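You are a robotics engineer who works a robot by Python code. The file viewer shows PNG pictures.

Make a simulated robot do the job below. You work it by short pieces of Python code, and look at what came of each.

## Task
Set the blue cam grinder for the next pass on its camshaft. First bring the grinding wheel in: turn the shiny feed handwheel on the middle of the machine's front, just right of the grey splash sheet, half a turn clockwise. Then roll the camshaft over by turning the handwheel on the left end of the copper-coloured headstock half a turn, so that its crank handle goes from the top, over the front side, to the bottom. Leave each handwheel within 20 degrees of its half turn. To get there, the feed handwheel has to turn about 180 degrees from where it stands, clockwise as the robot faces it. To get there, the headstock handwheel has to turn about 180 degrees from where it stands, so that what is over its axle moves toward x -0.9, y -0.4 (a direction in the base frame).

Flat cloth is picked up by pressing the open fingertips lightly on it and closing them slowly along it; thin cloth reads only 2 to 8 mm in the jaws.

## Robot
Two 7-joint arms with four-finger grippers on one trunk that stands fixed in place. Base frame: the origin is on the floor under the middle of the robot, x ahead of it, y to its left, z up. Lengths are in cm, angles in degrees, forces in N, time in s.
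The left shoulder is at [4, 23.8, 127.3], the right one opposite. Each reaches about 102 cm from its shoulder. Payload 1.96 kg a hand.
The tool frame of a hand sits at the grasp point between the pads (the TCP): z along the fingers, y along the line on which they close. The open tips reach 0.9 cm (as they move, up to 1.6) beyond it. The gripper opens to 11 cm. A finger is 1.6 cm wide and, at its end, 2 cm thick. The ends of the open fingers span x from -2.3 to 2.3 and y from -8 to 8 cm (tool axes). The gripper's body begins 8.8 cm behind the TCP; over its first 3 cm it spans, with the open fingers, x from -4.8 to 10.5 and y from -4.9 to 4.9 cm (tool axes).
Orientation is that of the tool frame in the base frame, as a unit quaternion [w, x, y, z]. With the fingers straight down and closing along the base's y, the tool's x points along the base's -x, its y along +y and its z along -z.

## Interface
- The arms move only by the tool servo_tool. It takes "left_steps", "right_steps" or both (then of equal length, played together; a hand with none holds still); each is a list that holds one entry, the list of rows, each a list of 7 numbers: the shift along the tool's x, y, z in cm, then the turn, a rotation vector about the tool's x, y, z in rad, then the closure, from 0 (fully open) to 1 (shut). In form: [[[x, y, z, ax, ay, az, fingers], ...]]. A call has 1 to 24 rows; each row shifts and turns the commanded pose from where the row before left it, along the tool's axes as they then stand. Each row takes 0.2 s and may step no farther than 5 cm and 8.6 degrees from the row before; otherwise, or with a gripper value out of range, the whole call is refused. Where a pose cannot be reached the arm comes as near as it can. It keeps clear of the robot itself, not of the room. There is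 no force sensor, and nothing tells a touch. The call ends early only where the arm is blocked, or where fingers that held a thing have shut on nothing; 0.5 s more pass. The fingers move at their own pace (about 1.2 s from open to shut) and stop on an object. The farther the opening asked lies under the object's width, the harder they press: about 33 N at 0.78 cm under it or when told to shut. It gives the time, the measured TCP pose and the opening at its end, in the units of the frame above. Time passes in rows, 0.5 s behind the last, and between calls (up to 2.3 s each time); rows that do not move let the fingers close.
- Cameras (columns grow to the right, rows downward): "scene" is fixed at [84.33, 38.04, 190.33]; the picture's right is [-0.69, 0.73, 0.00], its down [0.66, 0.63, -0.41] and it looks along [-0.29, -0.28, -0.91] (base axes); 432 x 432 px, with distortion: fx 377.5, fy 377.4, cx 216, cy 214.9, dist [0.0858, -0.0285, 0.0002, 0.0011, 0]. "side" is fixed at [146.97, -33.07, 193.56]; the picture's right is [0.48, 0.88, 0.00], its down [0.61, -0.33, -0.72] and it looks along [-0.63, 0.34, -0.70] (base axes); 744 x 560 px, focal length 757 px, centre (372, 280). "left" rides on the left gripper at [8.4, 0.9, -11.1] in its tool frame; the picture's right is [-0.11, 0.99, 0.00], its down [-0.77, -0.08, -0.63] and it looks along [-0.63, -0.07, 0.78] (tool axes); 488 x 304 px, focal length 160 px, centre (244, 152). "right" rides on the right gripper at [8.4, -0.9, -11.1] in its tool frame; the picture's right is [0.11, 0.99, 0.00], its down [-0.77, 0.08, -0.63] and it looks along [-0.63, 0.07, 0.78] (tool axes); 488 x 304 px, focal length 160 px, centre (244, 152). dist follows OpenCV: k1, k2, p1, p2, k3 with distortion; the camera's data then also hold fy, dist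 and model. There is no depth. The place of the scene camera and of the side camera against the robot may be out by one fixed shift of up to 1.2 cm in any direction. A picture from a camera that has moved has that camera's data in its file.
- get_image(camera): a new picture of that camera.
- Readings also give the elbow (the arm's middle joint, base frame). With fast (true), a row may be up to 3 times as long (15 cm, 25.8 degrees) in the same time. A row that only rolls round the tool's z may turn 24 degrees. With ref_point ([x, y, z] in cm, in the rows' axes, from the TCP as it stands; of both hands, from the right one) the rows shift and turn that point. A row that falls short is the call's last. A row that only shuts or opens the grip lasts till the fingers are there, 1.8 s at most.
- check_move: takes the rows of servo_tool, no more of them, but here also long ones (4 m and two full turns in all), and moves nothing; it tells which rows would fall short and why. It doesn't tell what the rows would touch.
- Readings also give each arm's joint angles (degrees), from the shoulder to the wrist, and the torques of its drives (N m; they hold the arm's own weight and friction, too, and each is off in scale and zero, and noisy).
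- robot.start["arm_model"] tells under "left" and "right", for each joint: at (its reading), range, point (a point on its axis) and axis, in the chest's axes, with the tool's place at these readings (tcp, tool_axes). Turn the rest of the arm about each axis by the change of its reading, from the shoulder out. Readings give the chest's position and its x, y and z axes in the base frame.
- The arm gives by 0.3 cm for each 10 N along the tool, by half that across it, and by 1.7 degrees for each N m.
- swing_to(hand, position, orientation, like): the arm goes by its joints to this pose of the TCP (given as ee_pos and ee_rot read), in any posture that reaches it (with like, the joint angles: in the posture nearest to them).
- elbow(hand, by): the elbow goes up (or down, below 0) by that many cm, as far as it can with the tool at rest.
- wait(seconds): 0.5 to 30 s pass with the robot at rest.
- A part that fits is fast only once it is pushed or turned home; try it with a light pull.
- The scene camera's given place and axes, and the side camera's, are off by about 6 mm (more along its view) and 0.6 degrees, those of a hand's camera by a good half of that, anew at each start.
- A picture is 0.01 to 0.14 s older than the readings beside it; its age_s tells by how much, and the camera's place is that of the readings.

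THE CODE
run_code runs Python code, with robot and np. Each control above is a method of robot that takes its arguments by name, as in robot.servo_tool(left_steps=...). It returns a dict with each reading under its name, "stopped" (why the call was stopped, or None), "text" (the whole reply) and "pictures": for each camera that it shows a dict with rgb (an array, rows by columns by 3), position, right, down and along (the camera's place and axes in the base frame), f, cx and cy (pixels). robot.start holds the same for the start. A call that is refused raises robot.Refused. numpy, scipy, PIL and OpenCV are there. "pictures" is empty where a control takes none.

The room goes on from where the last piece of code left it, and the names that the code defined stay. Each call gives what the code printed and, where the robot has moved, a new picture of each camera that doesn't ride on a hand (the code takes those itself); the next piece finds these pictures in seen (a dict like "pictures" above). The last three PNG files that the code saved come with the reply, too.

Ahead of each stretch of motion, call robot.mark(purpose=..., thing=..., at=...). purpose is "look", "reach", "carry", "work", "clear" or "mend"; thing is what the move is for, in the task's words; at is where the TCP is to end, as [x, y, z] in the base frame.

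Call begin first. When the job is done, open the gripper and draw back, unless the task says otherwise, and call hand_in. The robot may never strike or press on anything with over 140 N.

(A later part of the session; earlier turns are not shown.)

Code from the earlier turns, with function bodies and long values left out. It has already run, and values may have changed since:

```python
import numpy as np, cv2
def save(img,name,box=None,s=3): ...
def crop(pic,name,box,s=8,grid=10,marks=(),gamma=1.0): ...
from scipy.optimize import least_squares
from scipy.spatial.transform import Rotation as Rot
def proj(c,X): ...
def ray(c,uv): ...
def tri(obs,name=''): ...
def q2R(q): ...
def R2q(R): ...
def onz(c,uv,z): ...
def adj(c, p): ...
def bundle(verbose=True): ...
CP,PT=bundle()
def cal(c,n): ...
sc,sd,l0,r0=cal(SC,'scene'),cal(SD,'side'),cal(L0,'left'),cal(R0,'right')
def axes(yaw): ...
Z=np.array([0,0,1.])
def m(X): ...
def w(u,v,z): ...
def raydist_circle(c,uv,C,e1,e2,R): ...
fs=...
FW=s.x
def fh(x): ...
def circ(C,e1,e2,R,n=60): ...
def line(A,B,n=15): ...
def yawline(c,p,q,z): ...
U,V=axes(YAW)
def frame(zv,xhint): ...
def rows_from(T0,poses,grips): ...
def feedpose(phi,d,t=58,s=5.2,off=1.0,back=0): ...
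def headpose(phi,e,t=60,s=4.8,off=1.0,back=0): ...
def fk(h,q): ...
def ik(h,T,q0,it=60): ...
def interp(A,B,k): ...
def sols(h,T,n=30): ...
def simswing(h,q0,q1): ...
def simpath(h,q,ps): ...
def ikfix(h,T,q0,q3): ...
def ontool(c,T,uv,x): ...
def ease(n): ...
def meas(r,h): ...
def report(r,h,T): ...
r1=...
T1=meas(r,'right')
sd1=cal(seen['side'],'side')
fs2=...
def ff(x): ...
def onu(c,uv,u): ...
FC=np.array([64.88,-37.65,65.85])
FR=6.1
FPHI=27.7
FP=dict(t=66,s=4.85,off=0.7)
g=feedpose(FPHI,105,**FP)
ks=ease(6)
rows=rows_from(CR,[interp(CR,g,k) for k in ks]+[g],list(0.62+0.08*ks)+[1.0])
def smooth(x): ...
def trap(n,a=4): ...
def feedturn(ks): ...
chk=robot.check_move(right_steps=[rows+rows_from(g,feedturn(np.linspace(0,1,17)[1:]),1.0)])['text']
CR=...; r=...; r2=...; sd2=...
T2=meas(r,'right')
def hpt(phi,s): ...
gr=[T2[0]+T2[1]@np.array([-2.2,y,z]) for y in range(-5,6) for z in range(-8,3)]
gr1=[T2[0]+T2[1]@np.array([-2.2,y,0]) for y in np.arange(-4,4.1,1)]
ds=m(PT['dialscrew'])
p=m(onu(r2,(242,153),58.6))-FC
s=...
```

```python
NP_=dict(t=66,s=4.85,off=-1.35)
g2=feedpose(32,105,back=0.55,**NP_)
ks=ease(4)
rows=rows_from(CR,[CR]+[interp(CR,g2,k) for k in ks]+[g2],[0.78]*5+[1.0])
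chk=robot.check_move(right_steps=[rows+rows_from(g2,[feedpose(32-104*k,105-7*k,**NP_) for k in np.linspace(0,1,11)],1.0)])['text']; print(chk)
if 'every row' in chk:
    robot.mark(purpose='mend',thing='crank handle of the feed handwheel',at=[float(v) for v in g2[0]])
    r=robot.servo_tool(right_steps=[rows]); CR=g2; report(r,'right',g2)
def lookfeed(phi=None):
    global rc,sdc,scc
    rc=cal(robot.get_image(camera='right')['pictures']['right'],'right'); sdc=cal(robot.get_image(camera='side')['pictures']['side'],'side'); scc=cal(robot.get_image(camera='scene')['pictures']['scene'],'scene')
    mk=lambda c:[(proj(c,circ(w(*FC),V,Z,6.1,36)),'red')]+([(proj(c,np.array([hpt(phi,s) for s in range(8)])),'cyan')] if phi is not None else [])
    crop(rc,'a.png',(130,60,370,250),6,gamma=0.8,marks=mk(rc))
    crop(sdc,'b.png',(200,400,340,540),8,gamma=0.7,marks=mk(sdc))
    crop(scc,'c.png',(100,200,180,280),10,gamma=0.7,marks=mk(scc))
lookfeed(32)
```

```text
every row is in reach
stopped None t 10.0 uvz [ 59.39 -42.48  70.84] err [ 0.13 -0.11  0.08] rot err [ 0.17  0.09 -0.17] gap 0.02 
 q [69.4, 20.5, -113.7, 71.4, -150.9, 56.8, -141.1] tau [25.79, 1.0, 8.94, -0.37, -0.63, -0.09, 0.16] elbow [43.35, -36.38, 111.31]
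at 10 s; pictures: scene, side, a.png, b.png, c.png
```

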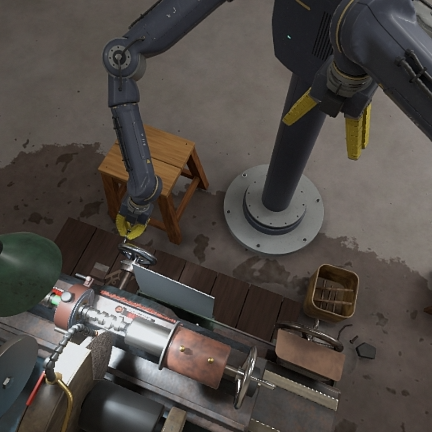

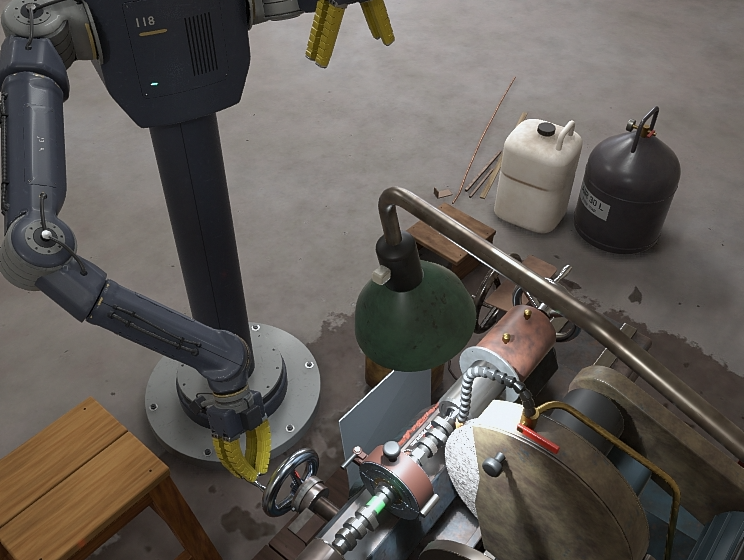

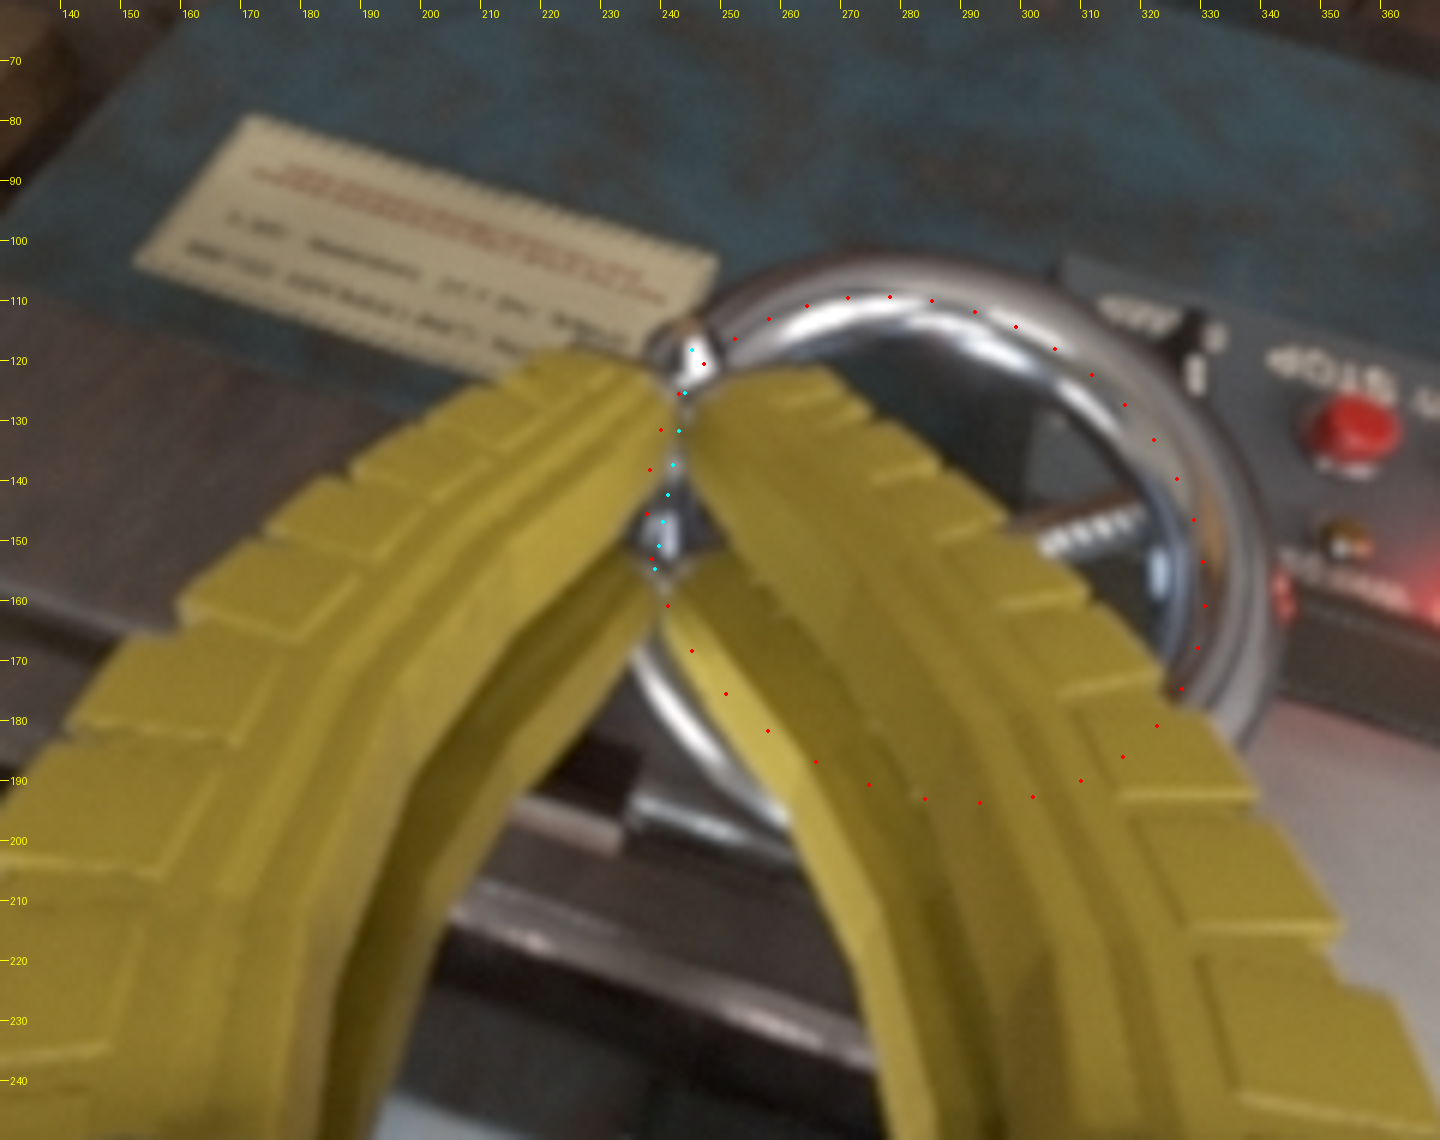

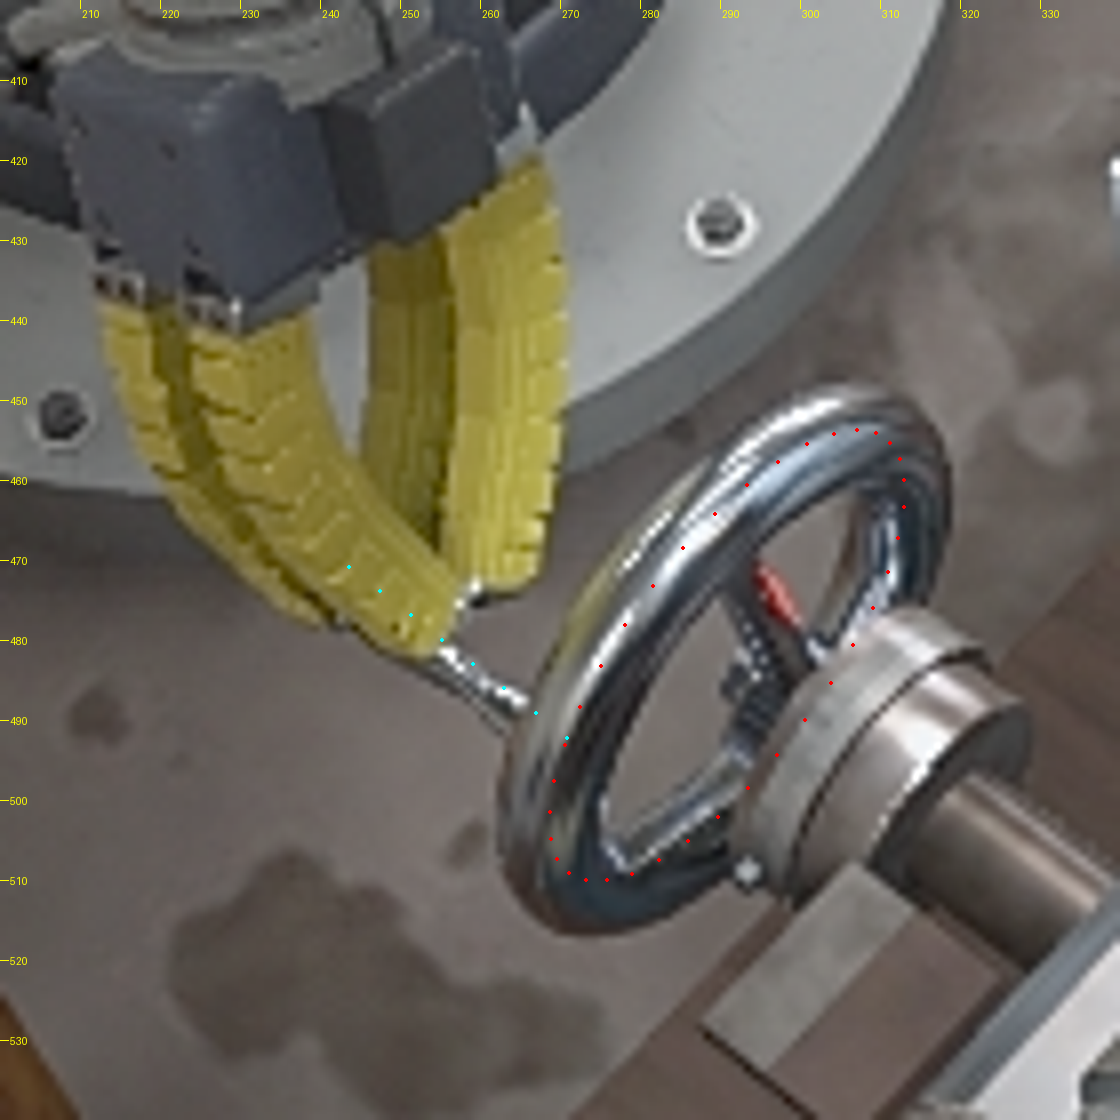

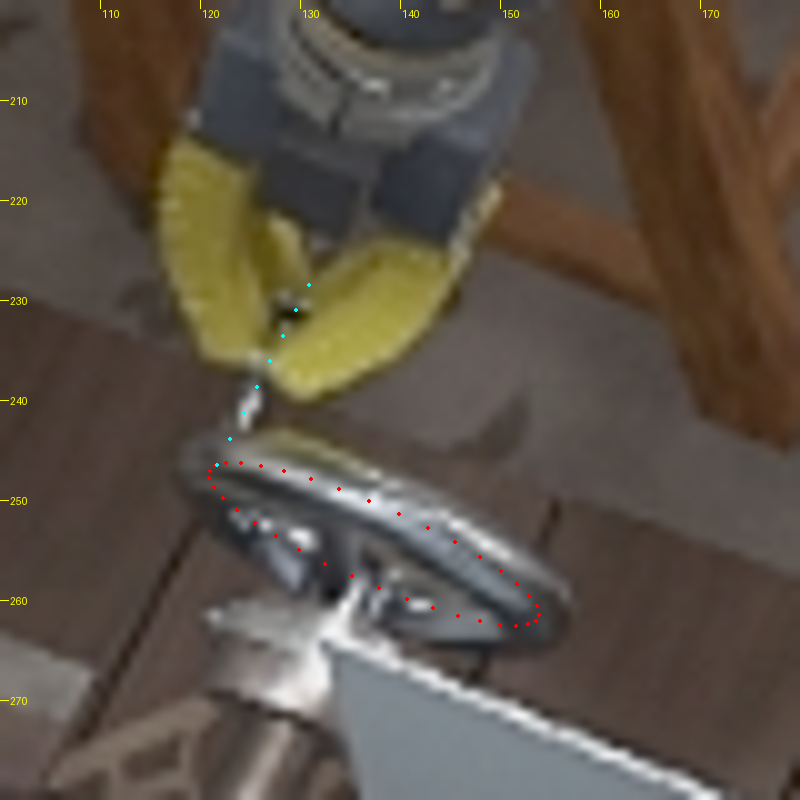

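```python
ks=trap(15,3)
ps=[feedpose(32-102*k,105-7*k,back=0.55*(1-smooth(k/0.35)),**NP_) for k in ks]
rows=rows_from(CR,ps,1.0)
chk=robot.check_move(right_steps=[rows])['text']; print(chk)
if 'every row' in chk:
    robot.mark(purpose='work',thing='feed handwheel',at=[float(v) for v in ps[-1][0]])
    r=robot.servo_tool(right_steps=[rows]); CR=ps[-1]; report(r,'right',CR)
lookfeed(-70)
```

```text
every row is in reach
stopped stopped in row 5 (right hand): the held thing left the tool; the commanded pose is now the measured one t 11.7 uvz [ 59.62 -43.34  68.14] err [ 0.13 -3.77  6.8 ] rot err [ 4.84  0.13 -2.11] gap 0.02 
 q [66.4, 19.8, -112.5, 65.6, -147.6, 51.3, -143.0] tau [25.95, 2.12, 8.96, -0.39, -0.71, -0.15, 0.21] elbow [42.69, -36.16, 109.11]
at 12 s; pictures: scene, side, a.png, b.png, c.png
```

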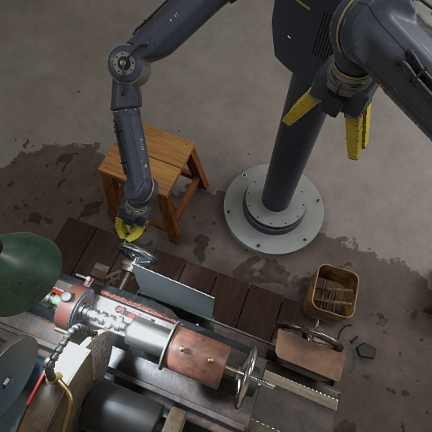

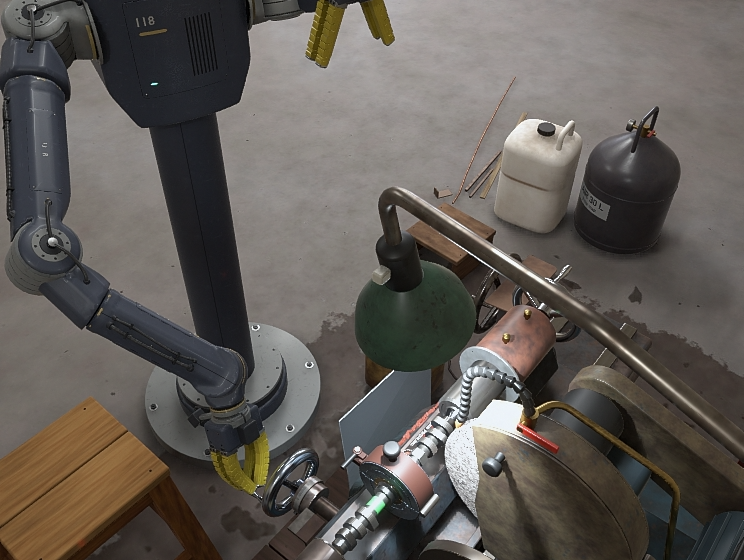

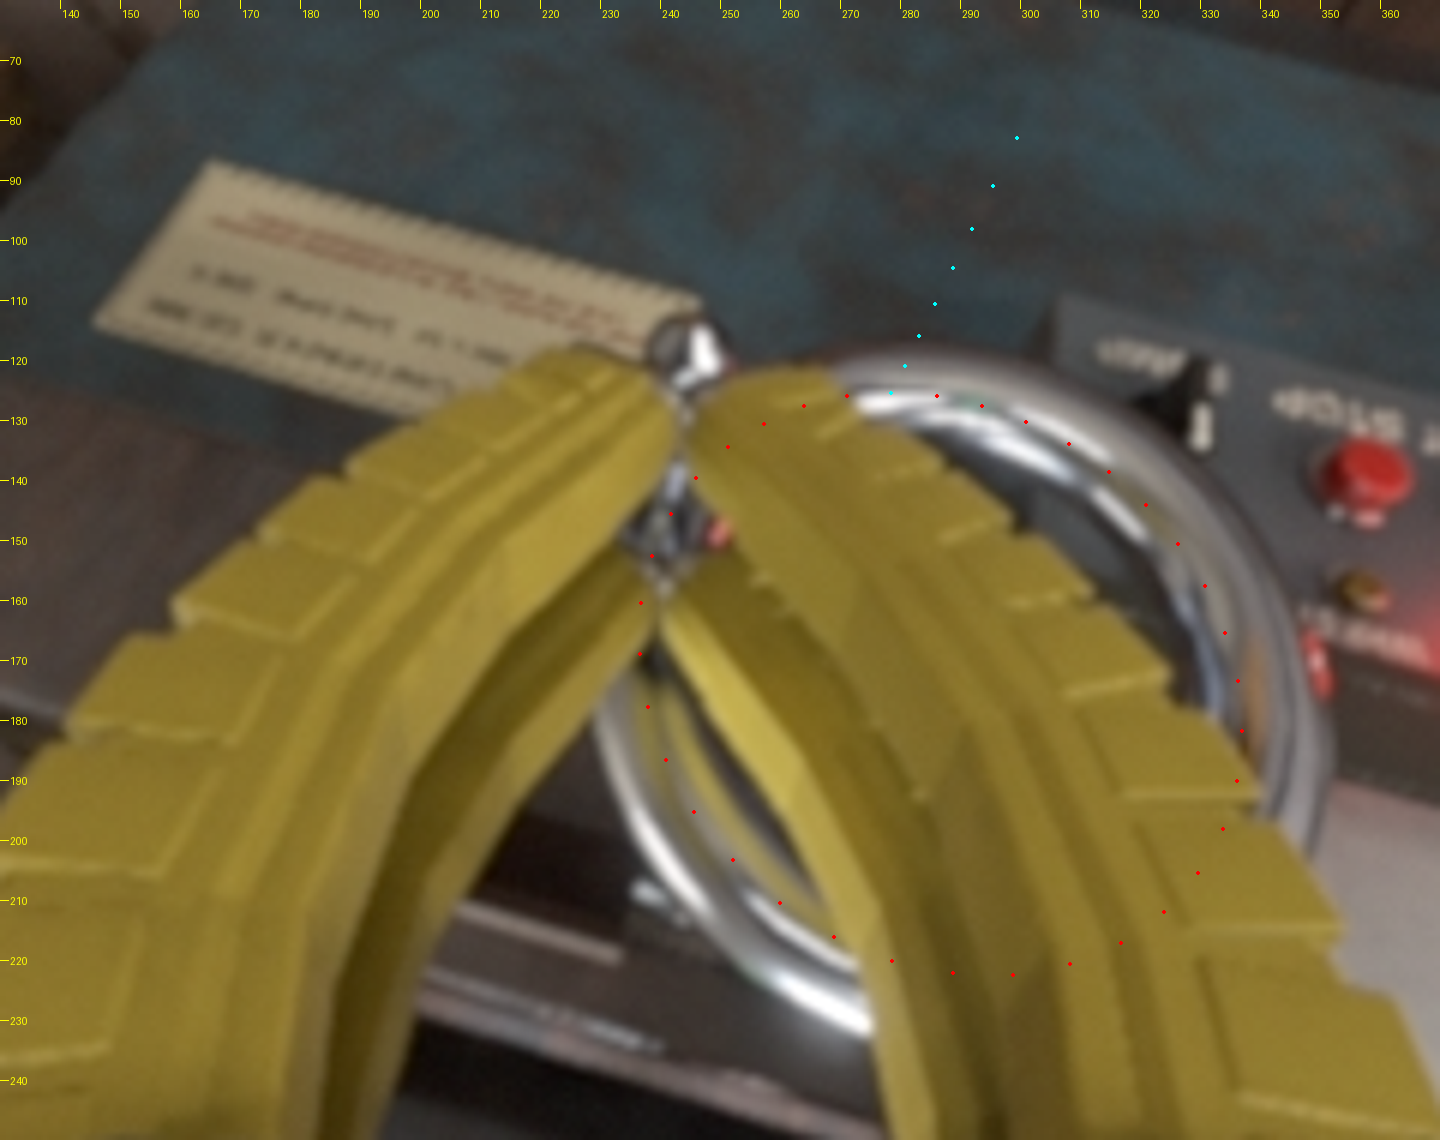

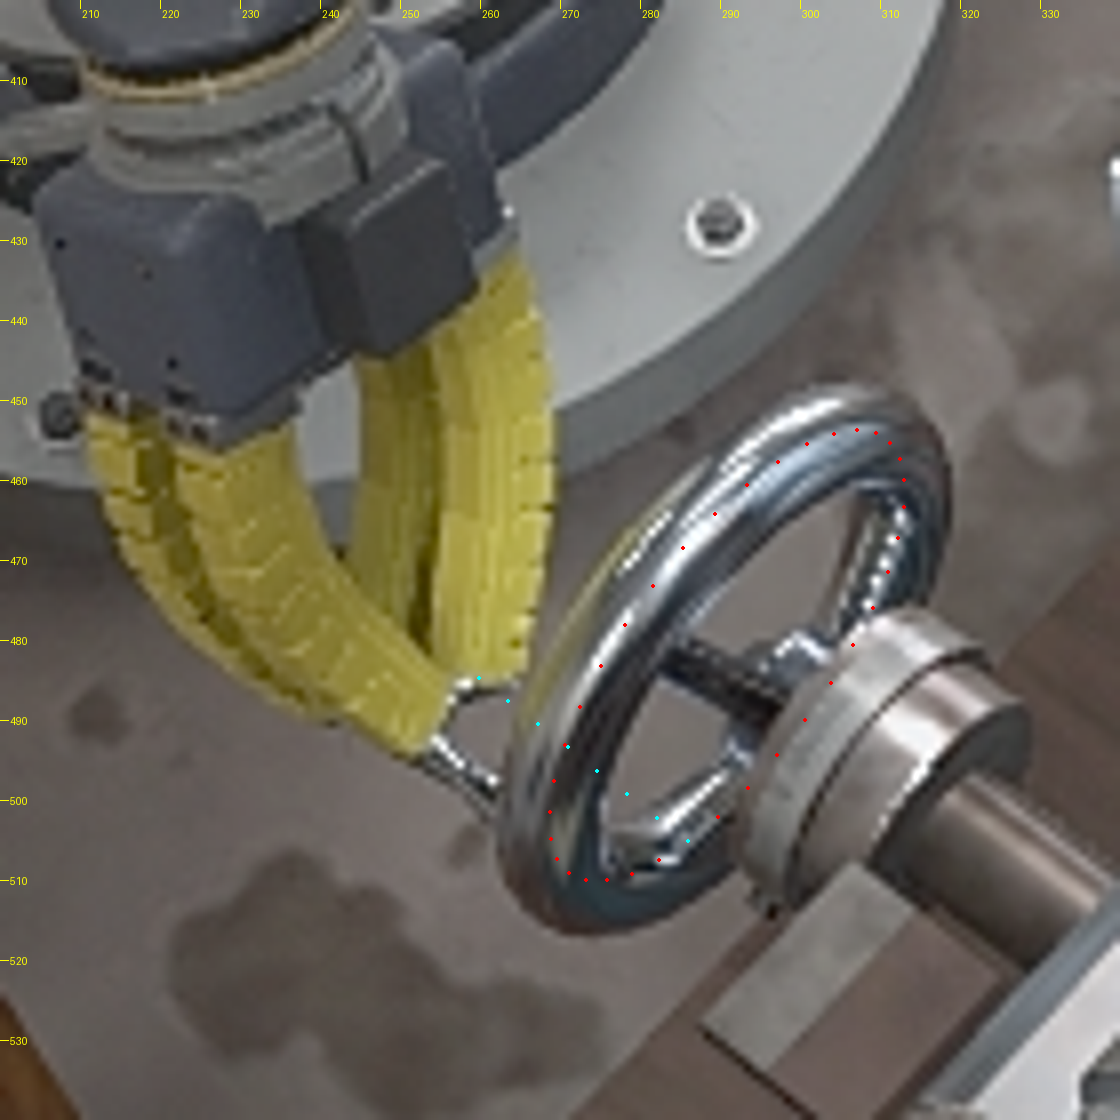

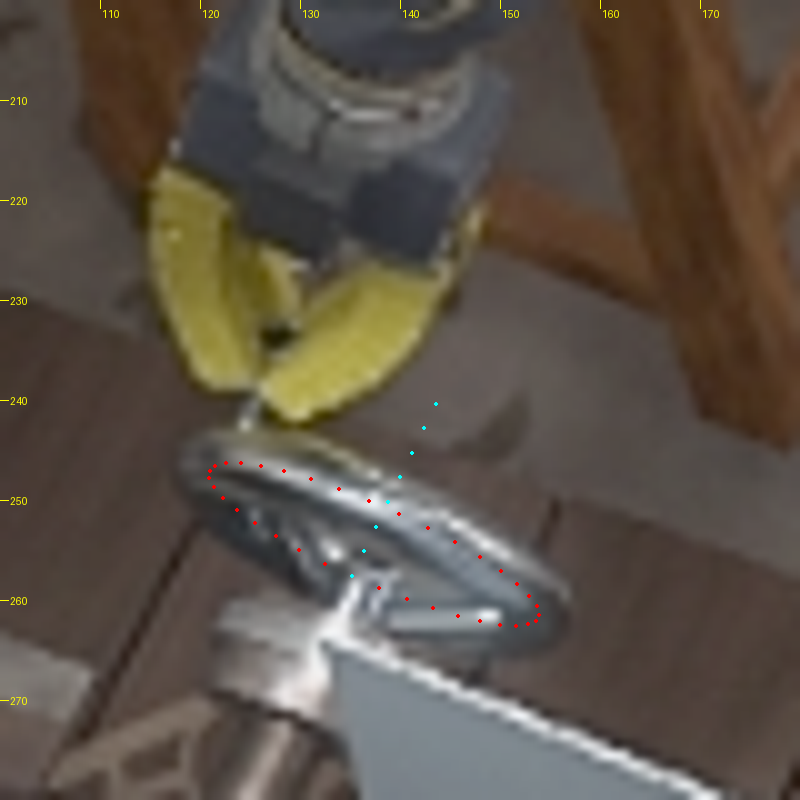

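```python
CR=meas(r,'right')
def fitphi(obs,phi0,hp=None,Rfree=False):
    hp=hp or hpt
    def f(x): return np.concatenate([(proj(c,hp(x[0],x[1+i]))[0]-uv)/sg for i,(c,uv,s0,ss,sg) in enumerate(obs)]+[[(x[1+i]-o[2])/o[3]] for i,o in enumerate(obs)])
    s=least_squares(f,[phi0]+[o[2] for o in obs]); print('phi',s.x,'res',s.fun); return s.x[0]
fitphi([(sd,(264.5,490),1.3,1,.5),(sd,(249,477.5),5.5,1,.5)],28)
fitphi([(r1,(243,104),6.2,.3,1)],28)
ph=fitphi([(sdc,(261,499.3),1.8,1,.5),(sdc,(255,494.7),3.5,1,.5)],0)
ph2=fitphi([(rc,(244.7,120),6.2,.3,1)],0)
for p in (ph,ph2):
  for s in (4.85,6.2): print(s,CR[1].T@(hpt(p,s)-CR[0]))
print(m(CR[1][:,2]),np.degrees(np.arctan2(-CR[1][:,2]@Z,CR[1][:,2]@V)))
crop(sdc,'b.png',(230,470,300,530),16,gamma=0.7,marks=[(proj(sdc,np.array([hpt(ph,s) for s in range(8)])),'cyan')])
crop(rc,'a.png',(205,95,285,175),12,gamma=0.7,marks=[(proj(rc,np.array([hpt(ph,s) for s in range(8)])),'cyan')])
```

```text
phi [27.56  1.42  5.45] res [ 0.18 -0.21 -0.18  0.22  0.12 -0.05]
phi [25.83  6.23] res [-0.18  0.03  0.12]
phi [-3.15  2.07  3.61] res [-0.04  0.09  0.1  -0.11  0.27  0.11]
phi [-1.78  6.13] res [-0.43 -0.17 -0.22]
4.85 [0.69 0.21 2.59]
6.2 [1.93 0.21 2.04]
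4.85 [0.64 0.17 2.46]
6.2 [1.87 0.17 1.91]
[ 0.4  -0.21 -0.89] 103.29637591050583
at 12 s; pictures: b.png, a.png
```

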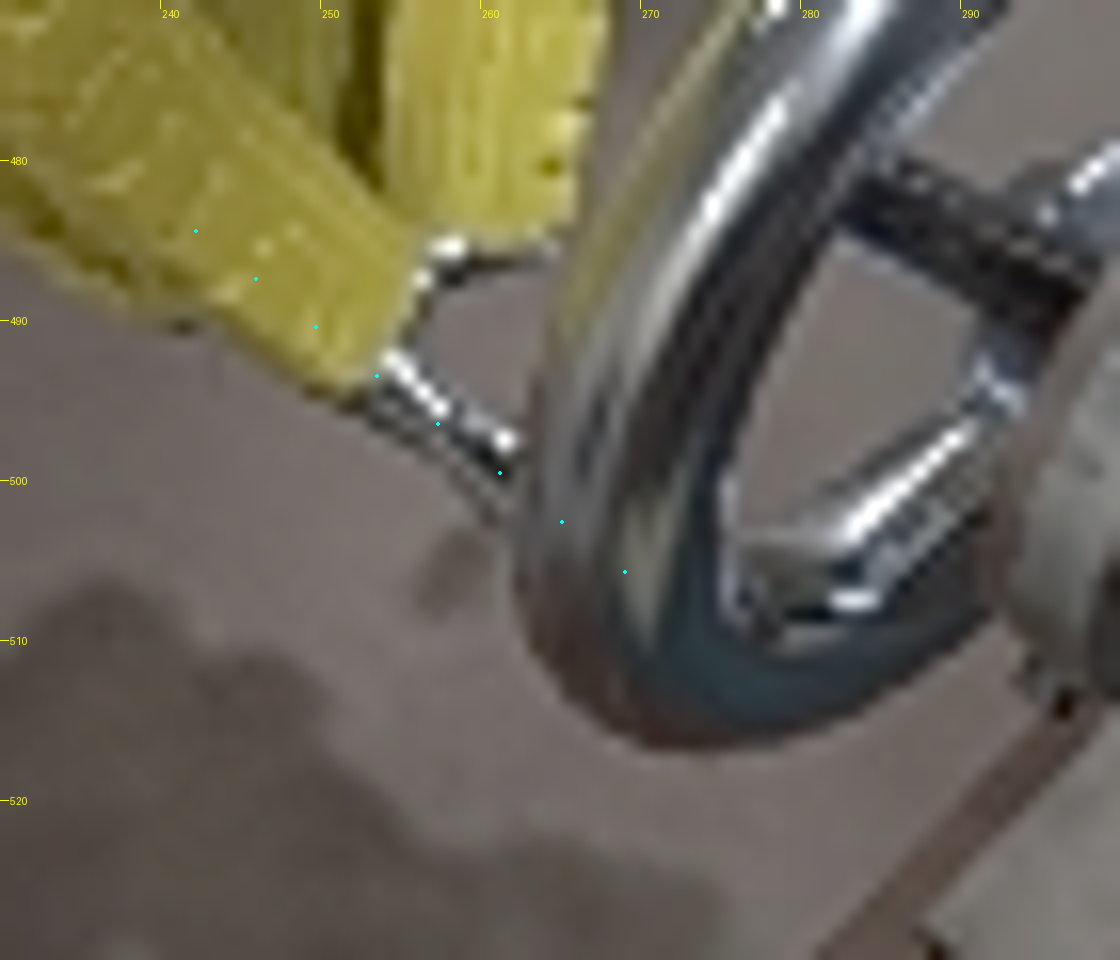

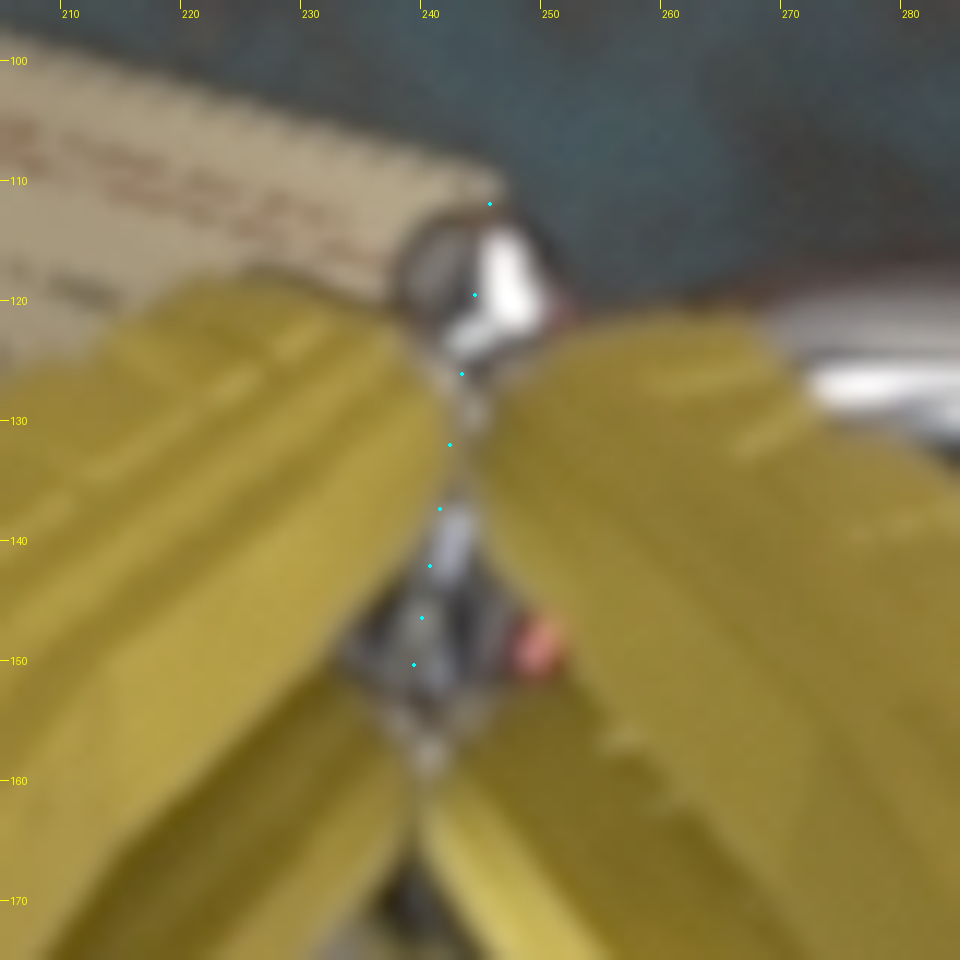

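```python
NP_=dict(t=66,s=4.3,off=-2.45)
def blend(T0,fn,ks,kb=0.5):
    P=fn(0); dp=T0[0]-P[0]; dr=Rot.from_matrix(P[1].T@T0[1]).as_rotvec(); print('blend',m(dp),np.degrees(dr)); out=[]
    for k in ks:
        p,R=fn(k); a=1-smooth(k/kb); out.append((p+a*dp,R@Rot.from_rotvec(a*dr).as_matrix()))
    return out
ps=blend(CR,lambda k:feedpose(1-70*k,103.3-5.3*k,**NP_),trap(11,3))
rows=rows_from(CR,ps,1.0)
chk=robot.check_move(right_steps=[rows])['text']; print(chk)
if 'every row' in chk:
    robot.mark(purpose='work',thing='feed handwheel',at=[float(v) for v in ps[-1][0]])
    r=robot.servo_tool(right_steps=[rows]); CR=ps[-1]; report(r,'right',CR)
    if r['stopped']: CR=meas(r,'right')
lookfeed(-69)
```

```text
blend [ 0.03 -0.1   0.01] [-0.    0.13  0.04]
every row is in reach
stopped None t 14.1 uvz [ 59.62 -39.61  62.47] err [ 0.04 -0.09  0.1 ] rot err [ 0.2   0.39 -0.08] gap 0.02 
 q [60.4, 15.2, -110.2, 56.1, -142.5, 43.7, -144.6] tau [23.17, -1.56, 7.57, 0.49, 0.42, -0.43, 0.15] elbow [41.28, -32.58, 104.83]
at 14 s; pictures: scene, side, a.png, b.png, c.png
```

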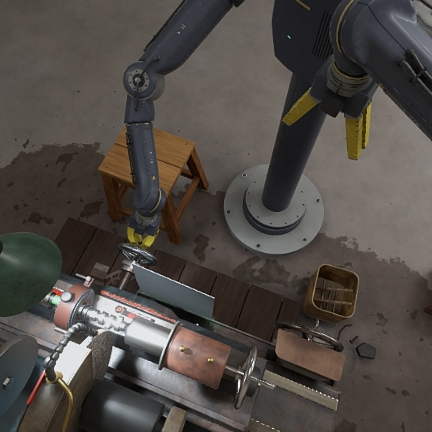

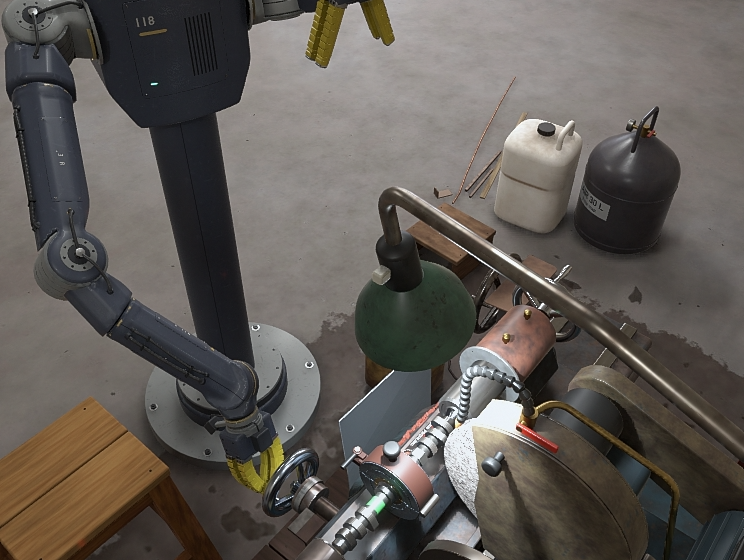

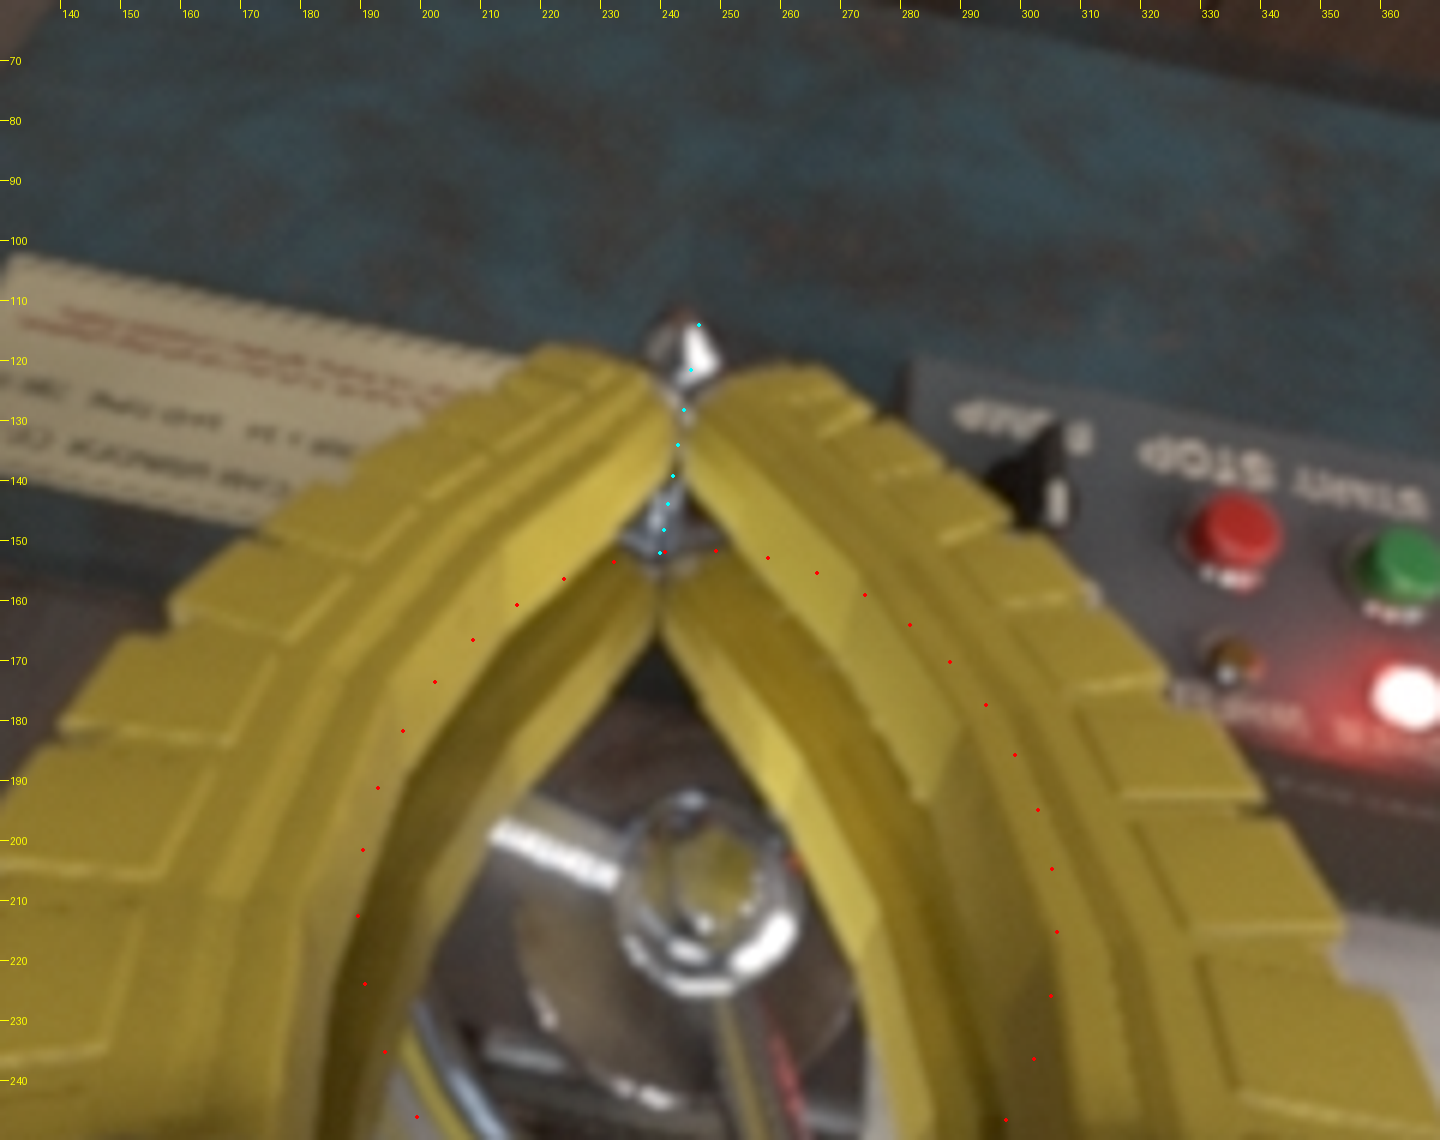

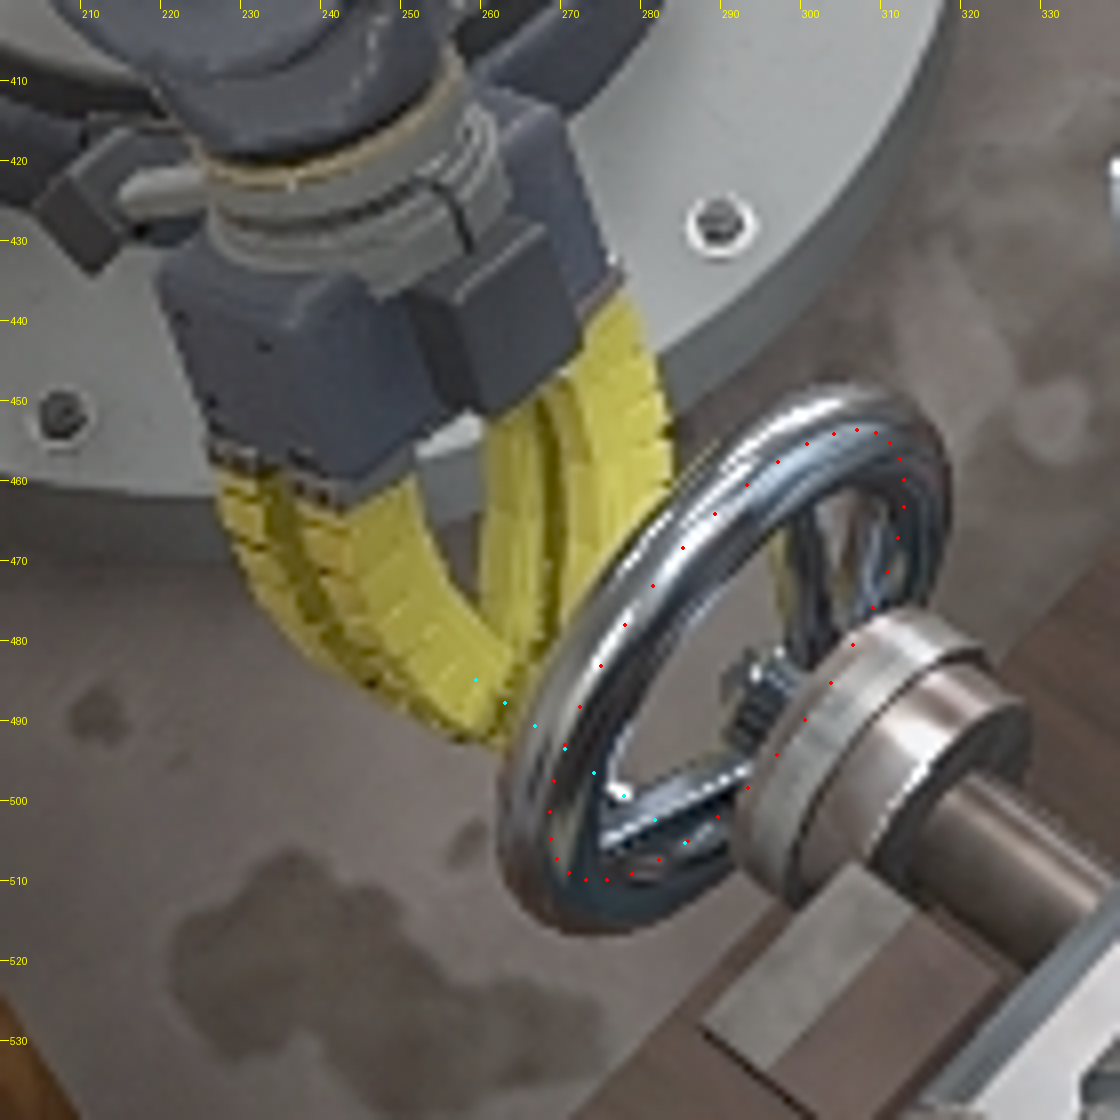

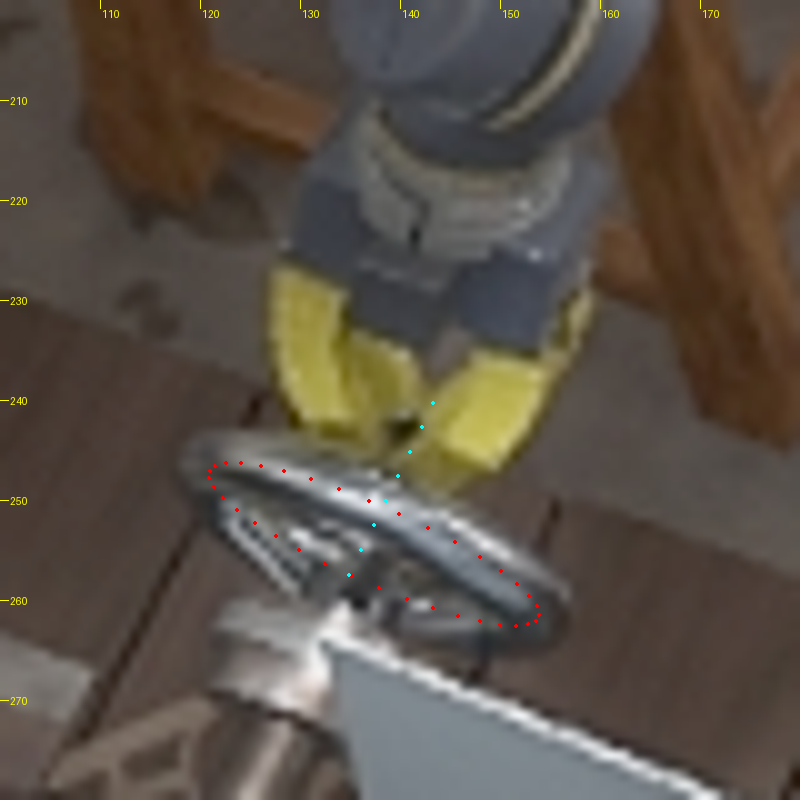

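```python
def cage(k):
    off=1.7-0.3*smooth(k); return feedpose(-68-84.5*k,98-12*smooth(k),t=66,s=64.88-60.25+0.407*off,off=off)
c0=cage(0)
ps=[CR]+[interp(CR,c0,k) for k in ease(4)]+[c0]+[cage(k) for k in trap(13,3)]
rows=rows_from(CR,ps,[0.77]*5+[1.0]*14)
chk=robot.check_move(right_steps=[rows])['text']; print(chk)
if 'every row' in chk:
    robot.mark(purpose='work',thing='feed handwheel',at=[float(v) for v in ps[-1][0]])
    r=robot.servo_tool(right_steps=[rows]); CR=ps[-1]; report(r,'right',CR)
    if r['stopped']: CR=meas(r,'right')
lookfeed(-152.4)
```

```text
every row is in reach
stopped None t 19.6 uvz [ 60.29 -32.24  61.59] err [ 0.04 -0.09 -0.17] rot err [0.22 0.36 0.32] gap 0.02 
 q [57.9, 12.5, -106.0, 54.3, -130.4, 37.8, -149.0] tau [25.87, -2.88, 8.37, 2.76, 0.24, -0.5, 0.07] elbow [41.02, -30.25, 103.2]
at 20 s; pictures: scene, side, a.png, b.png, c.png
```

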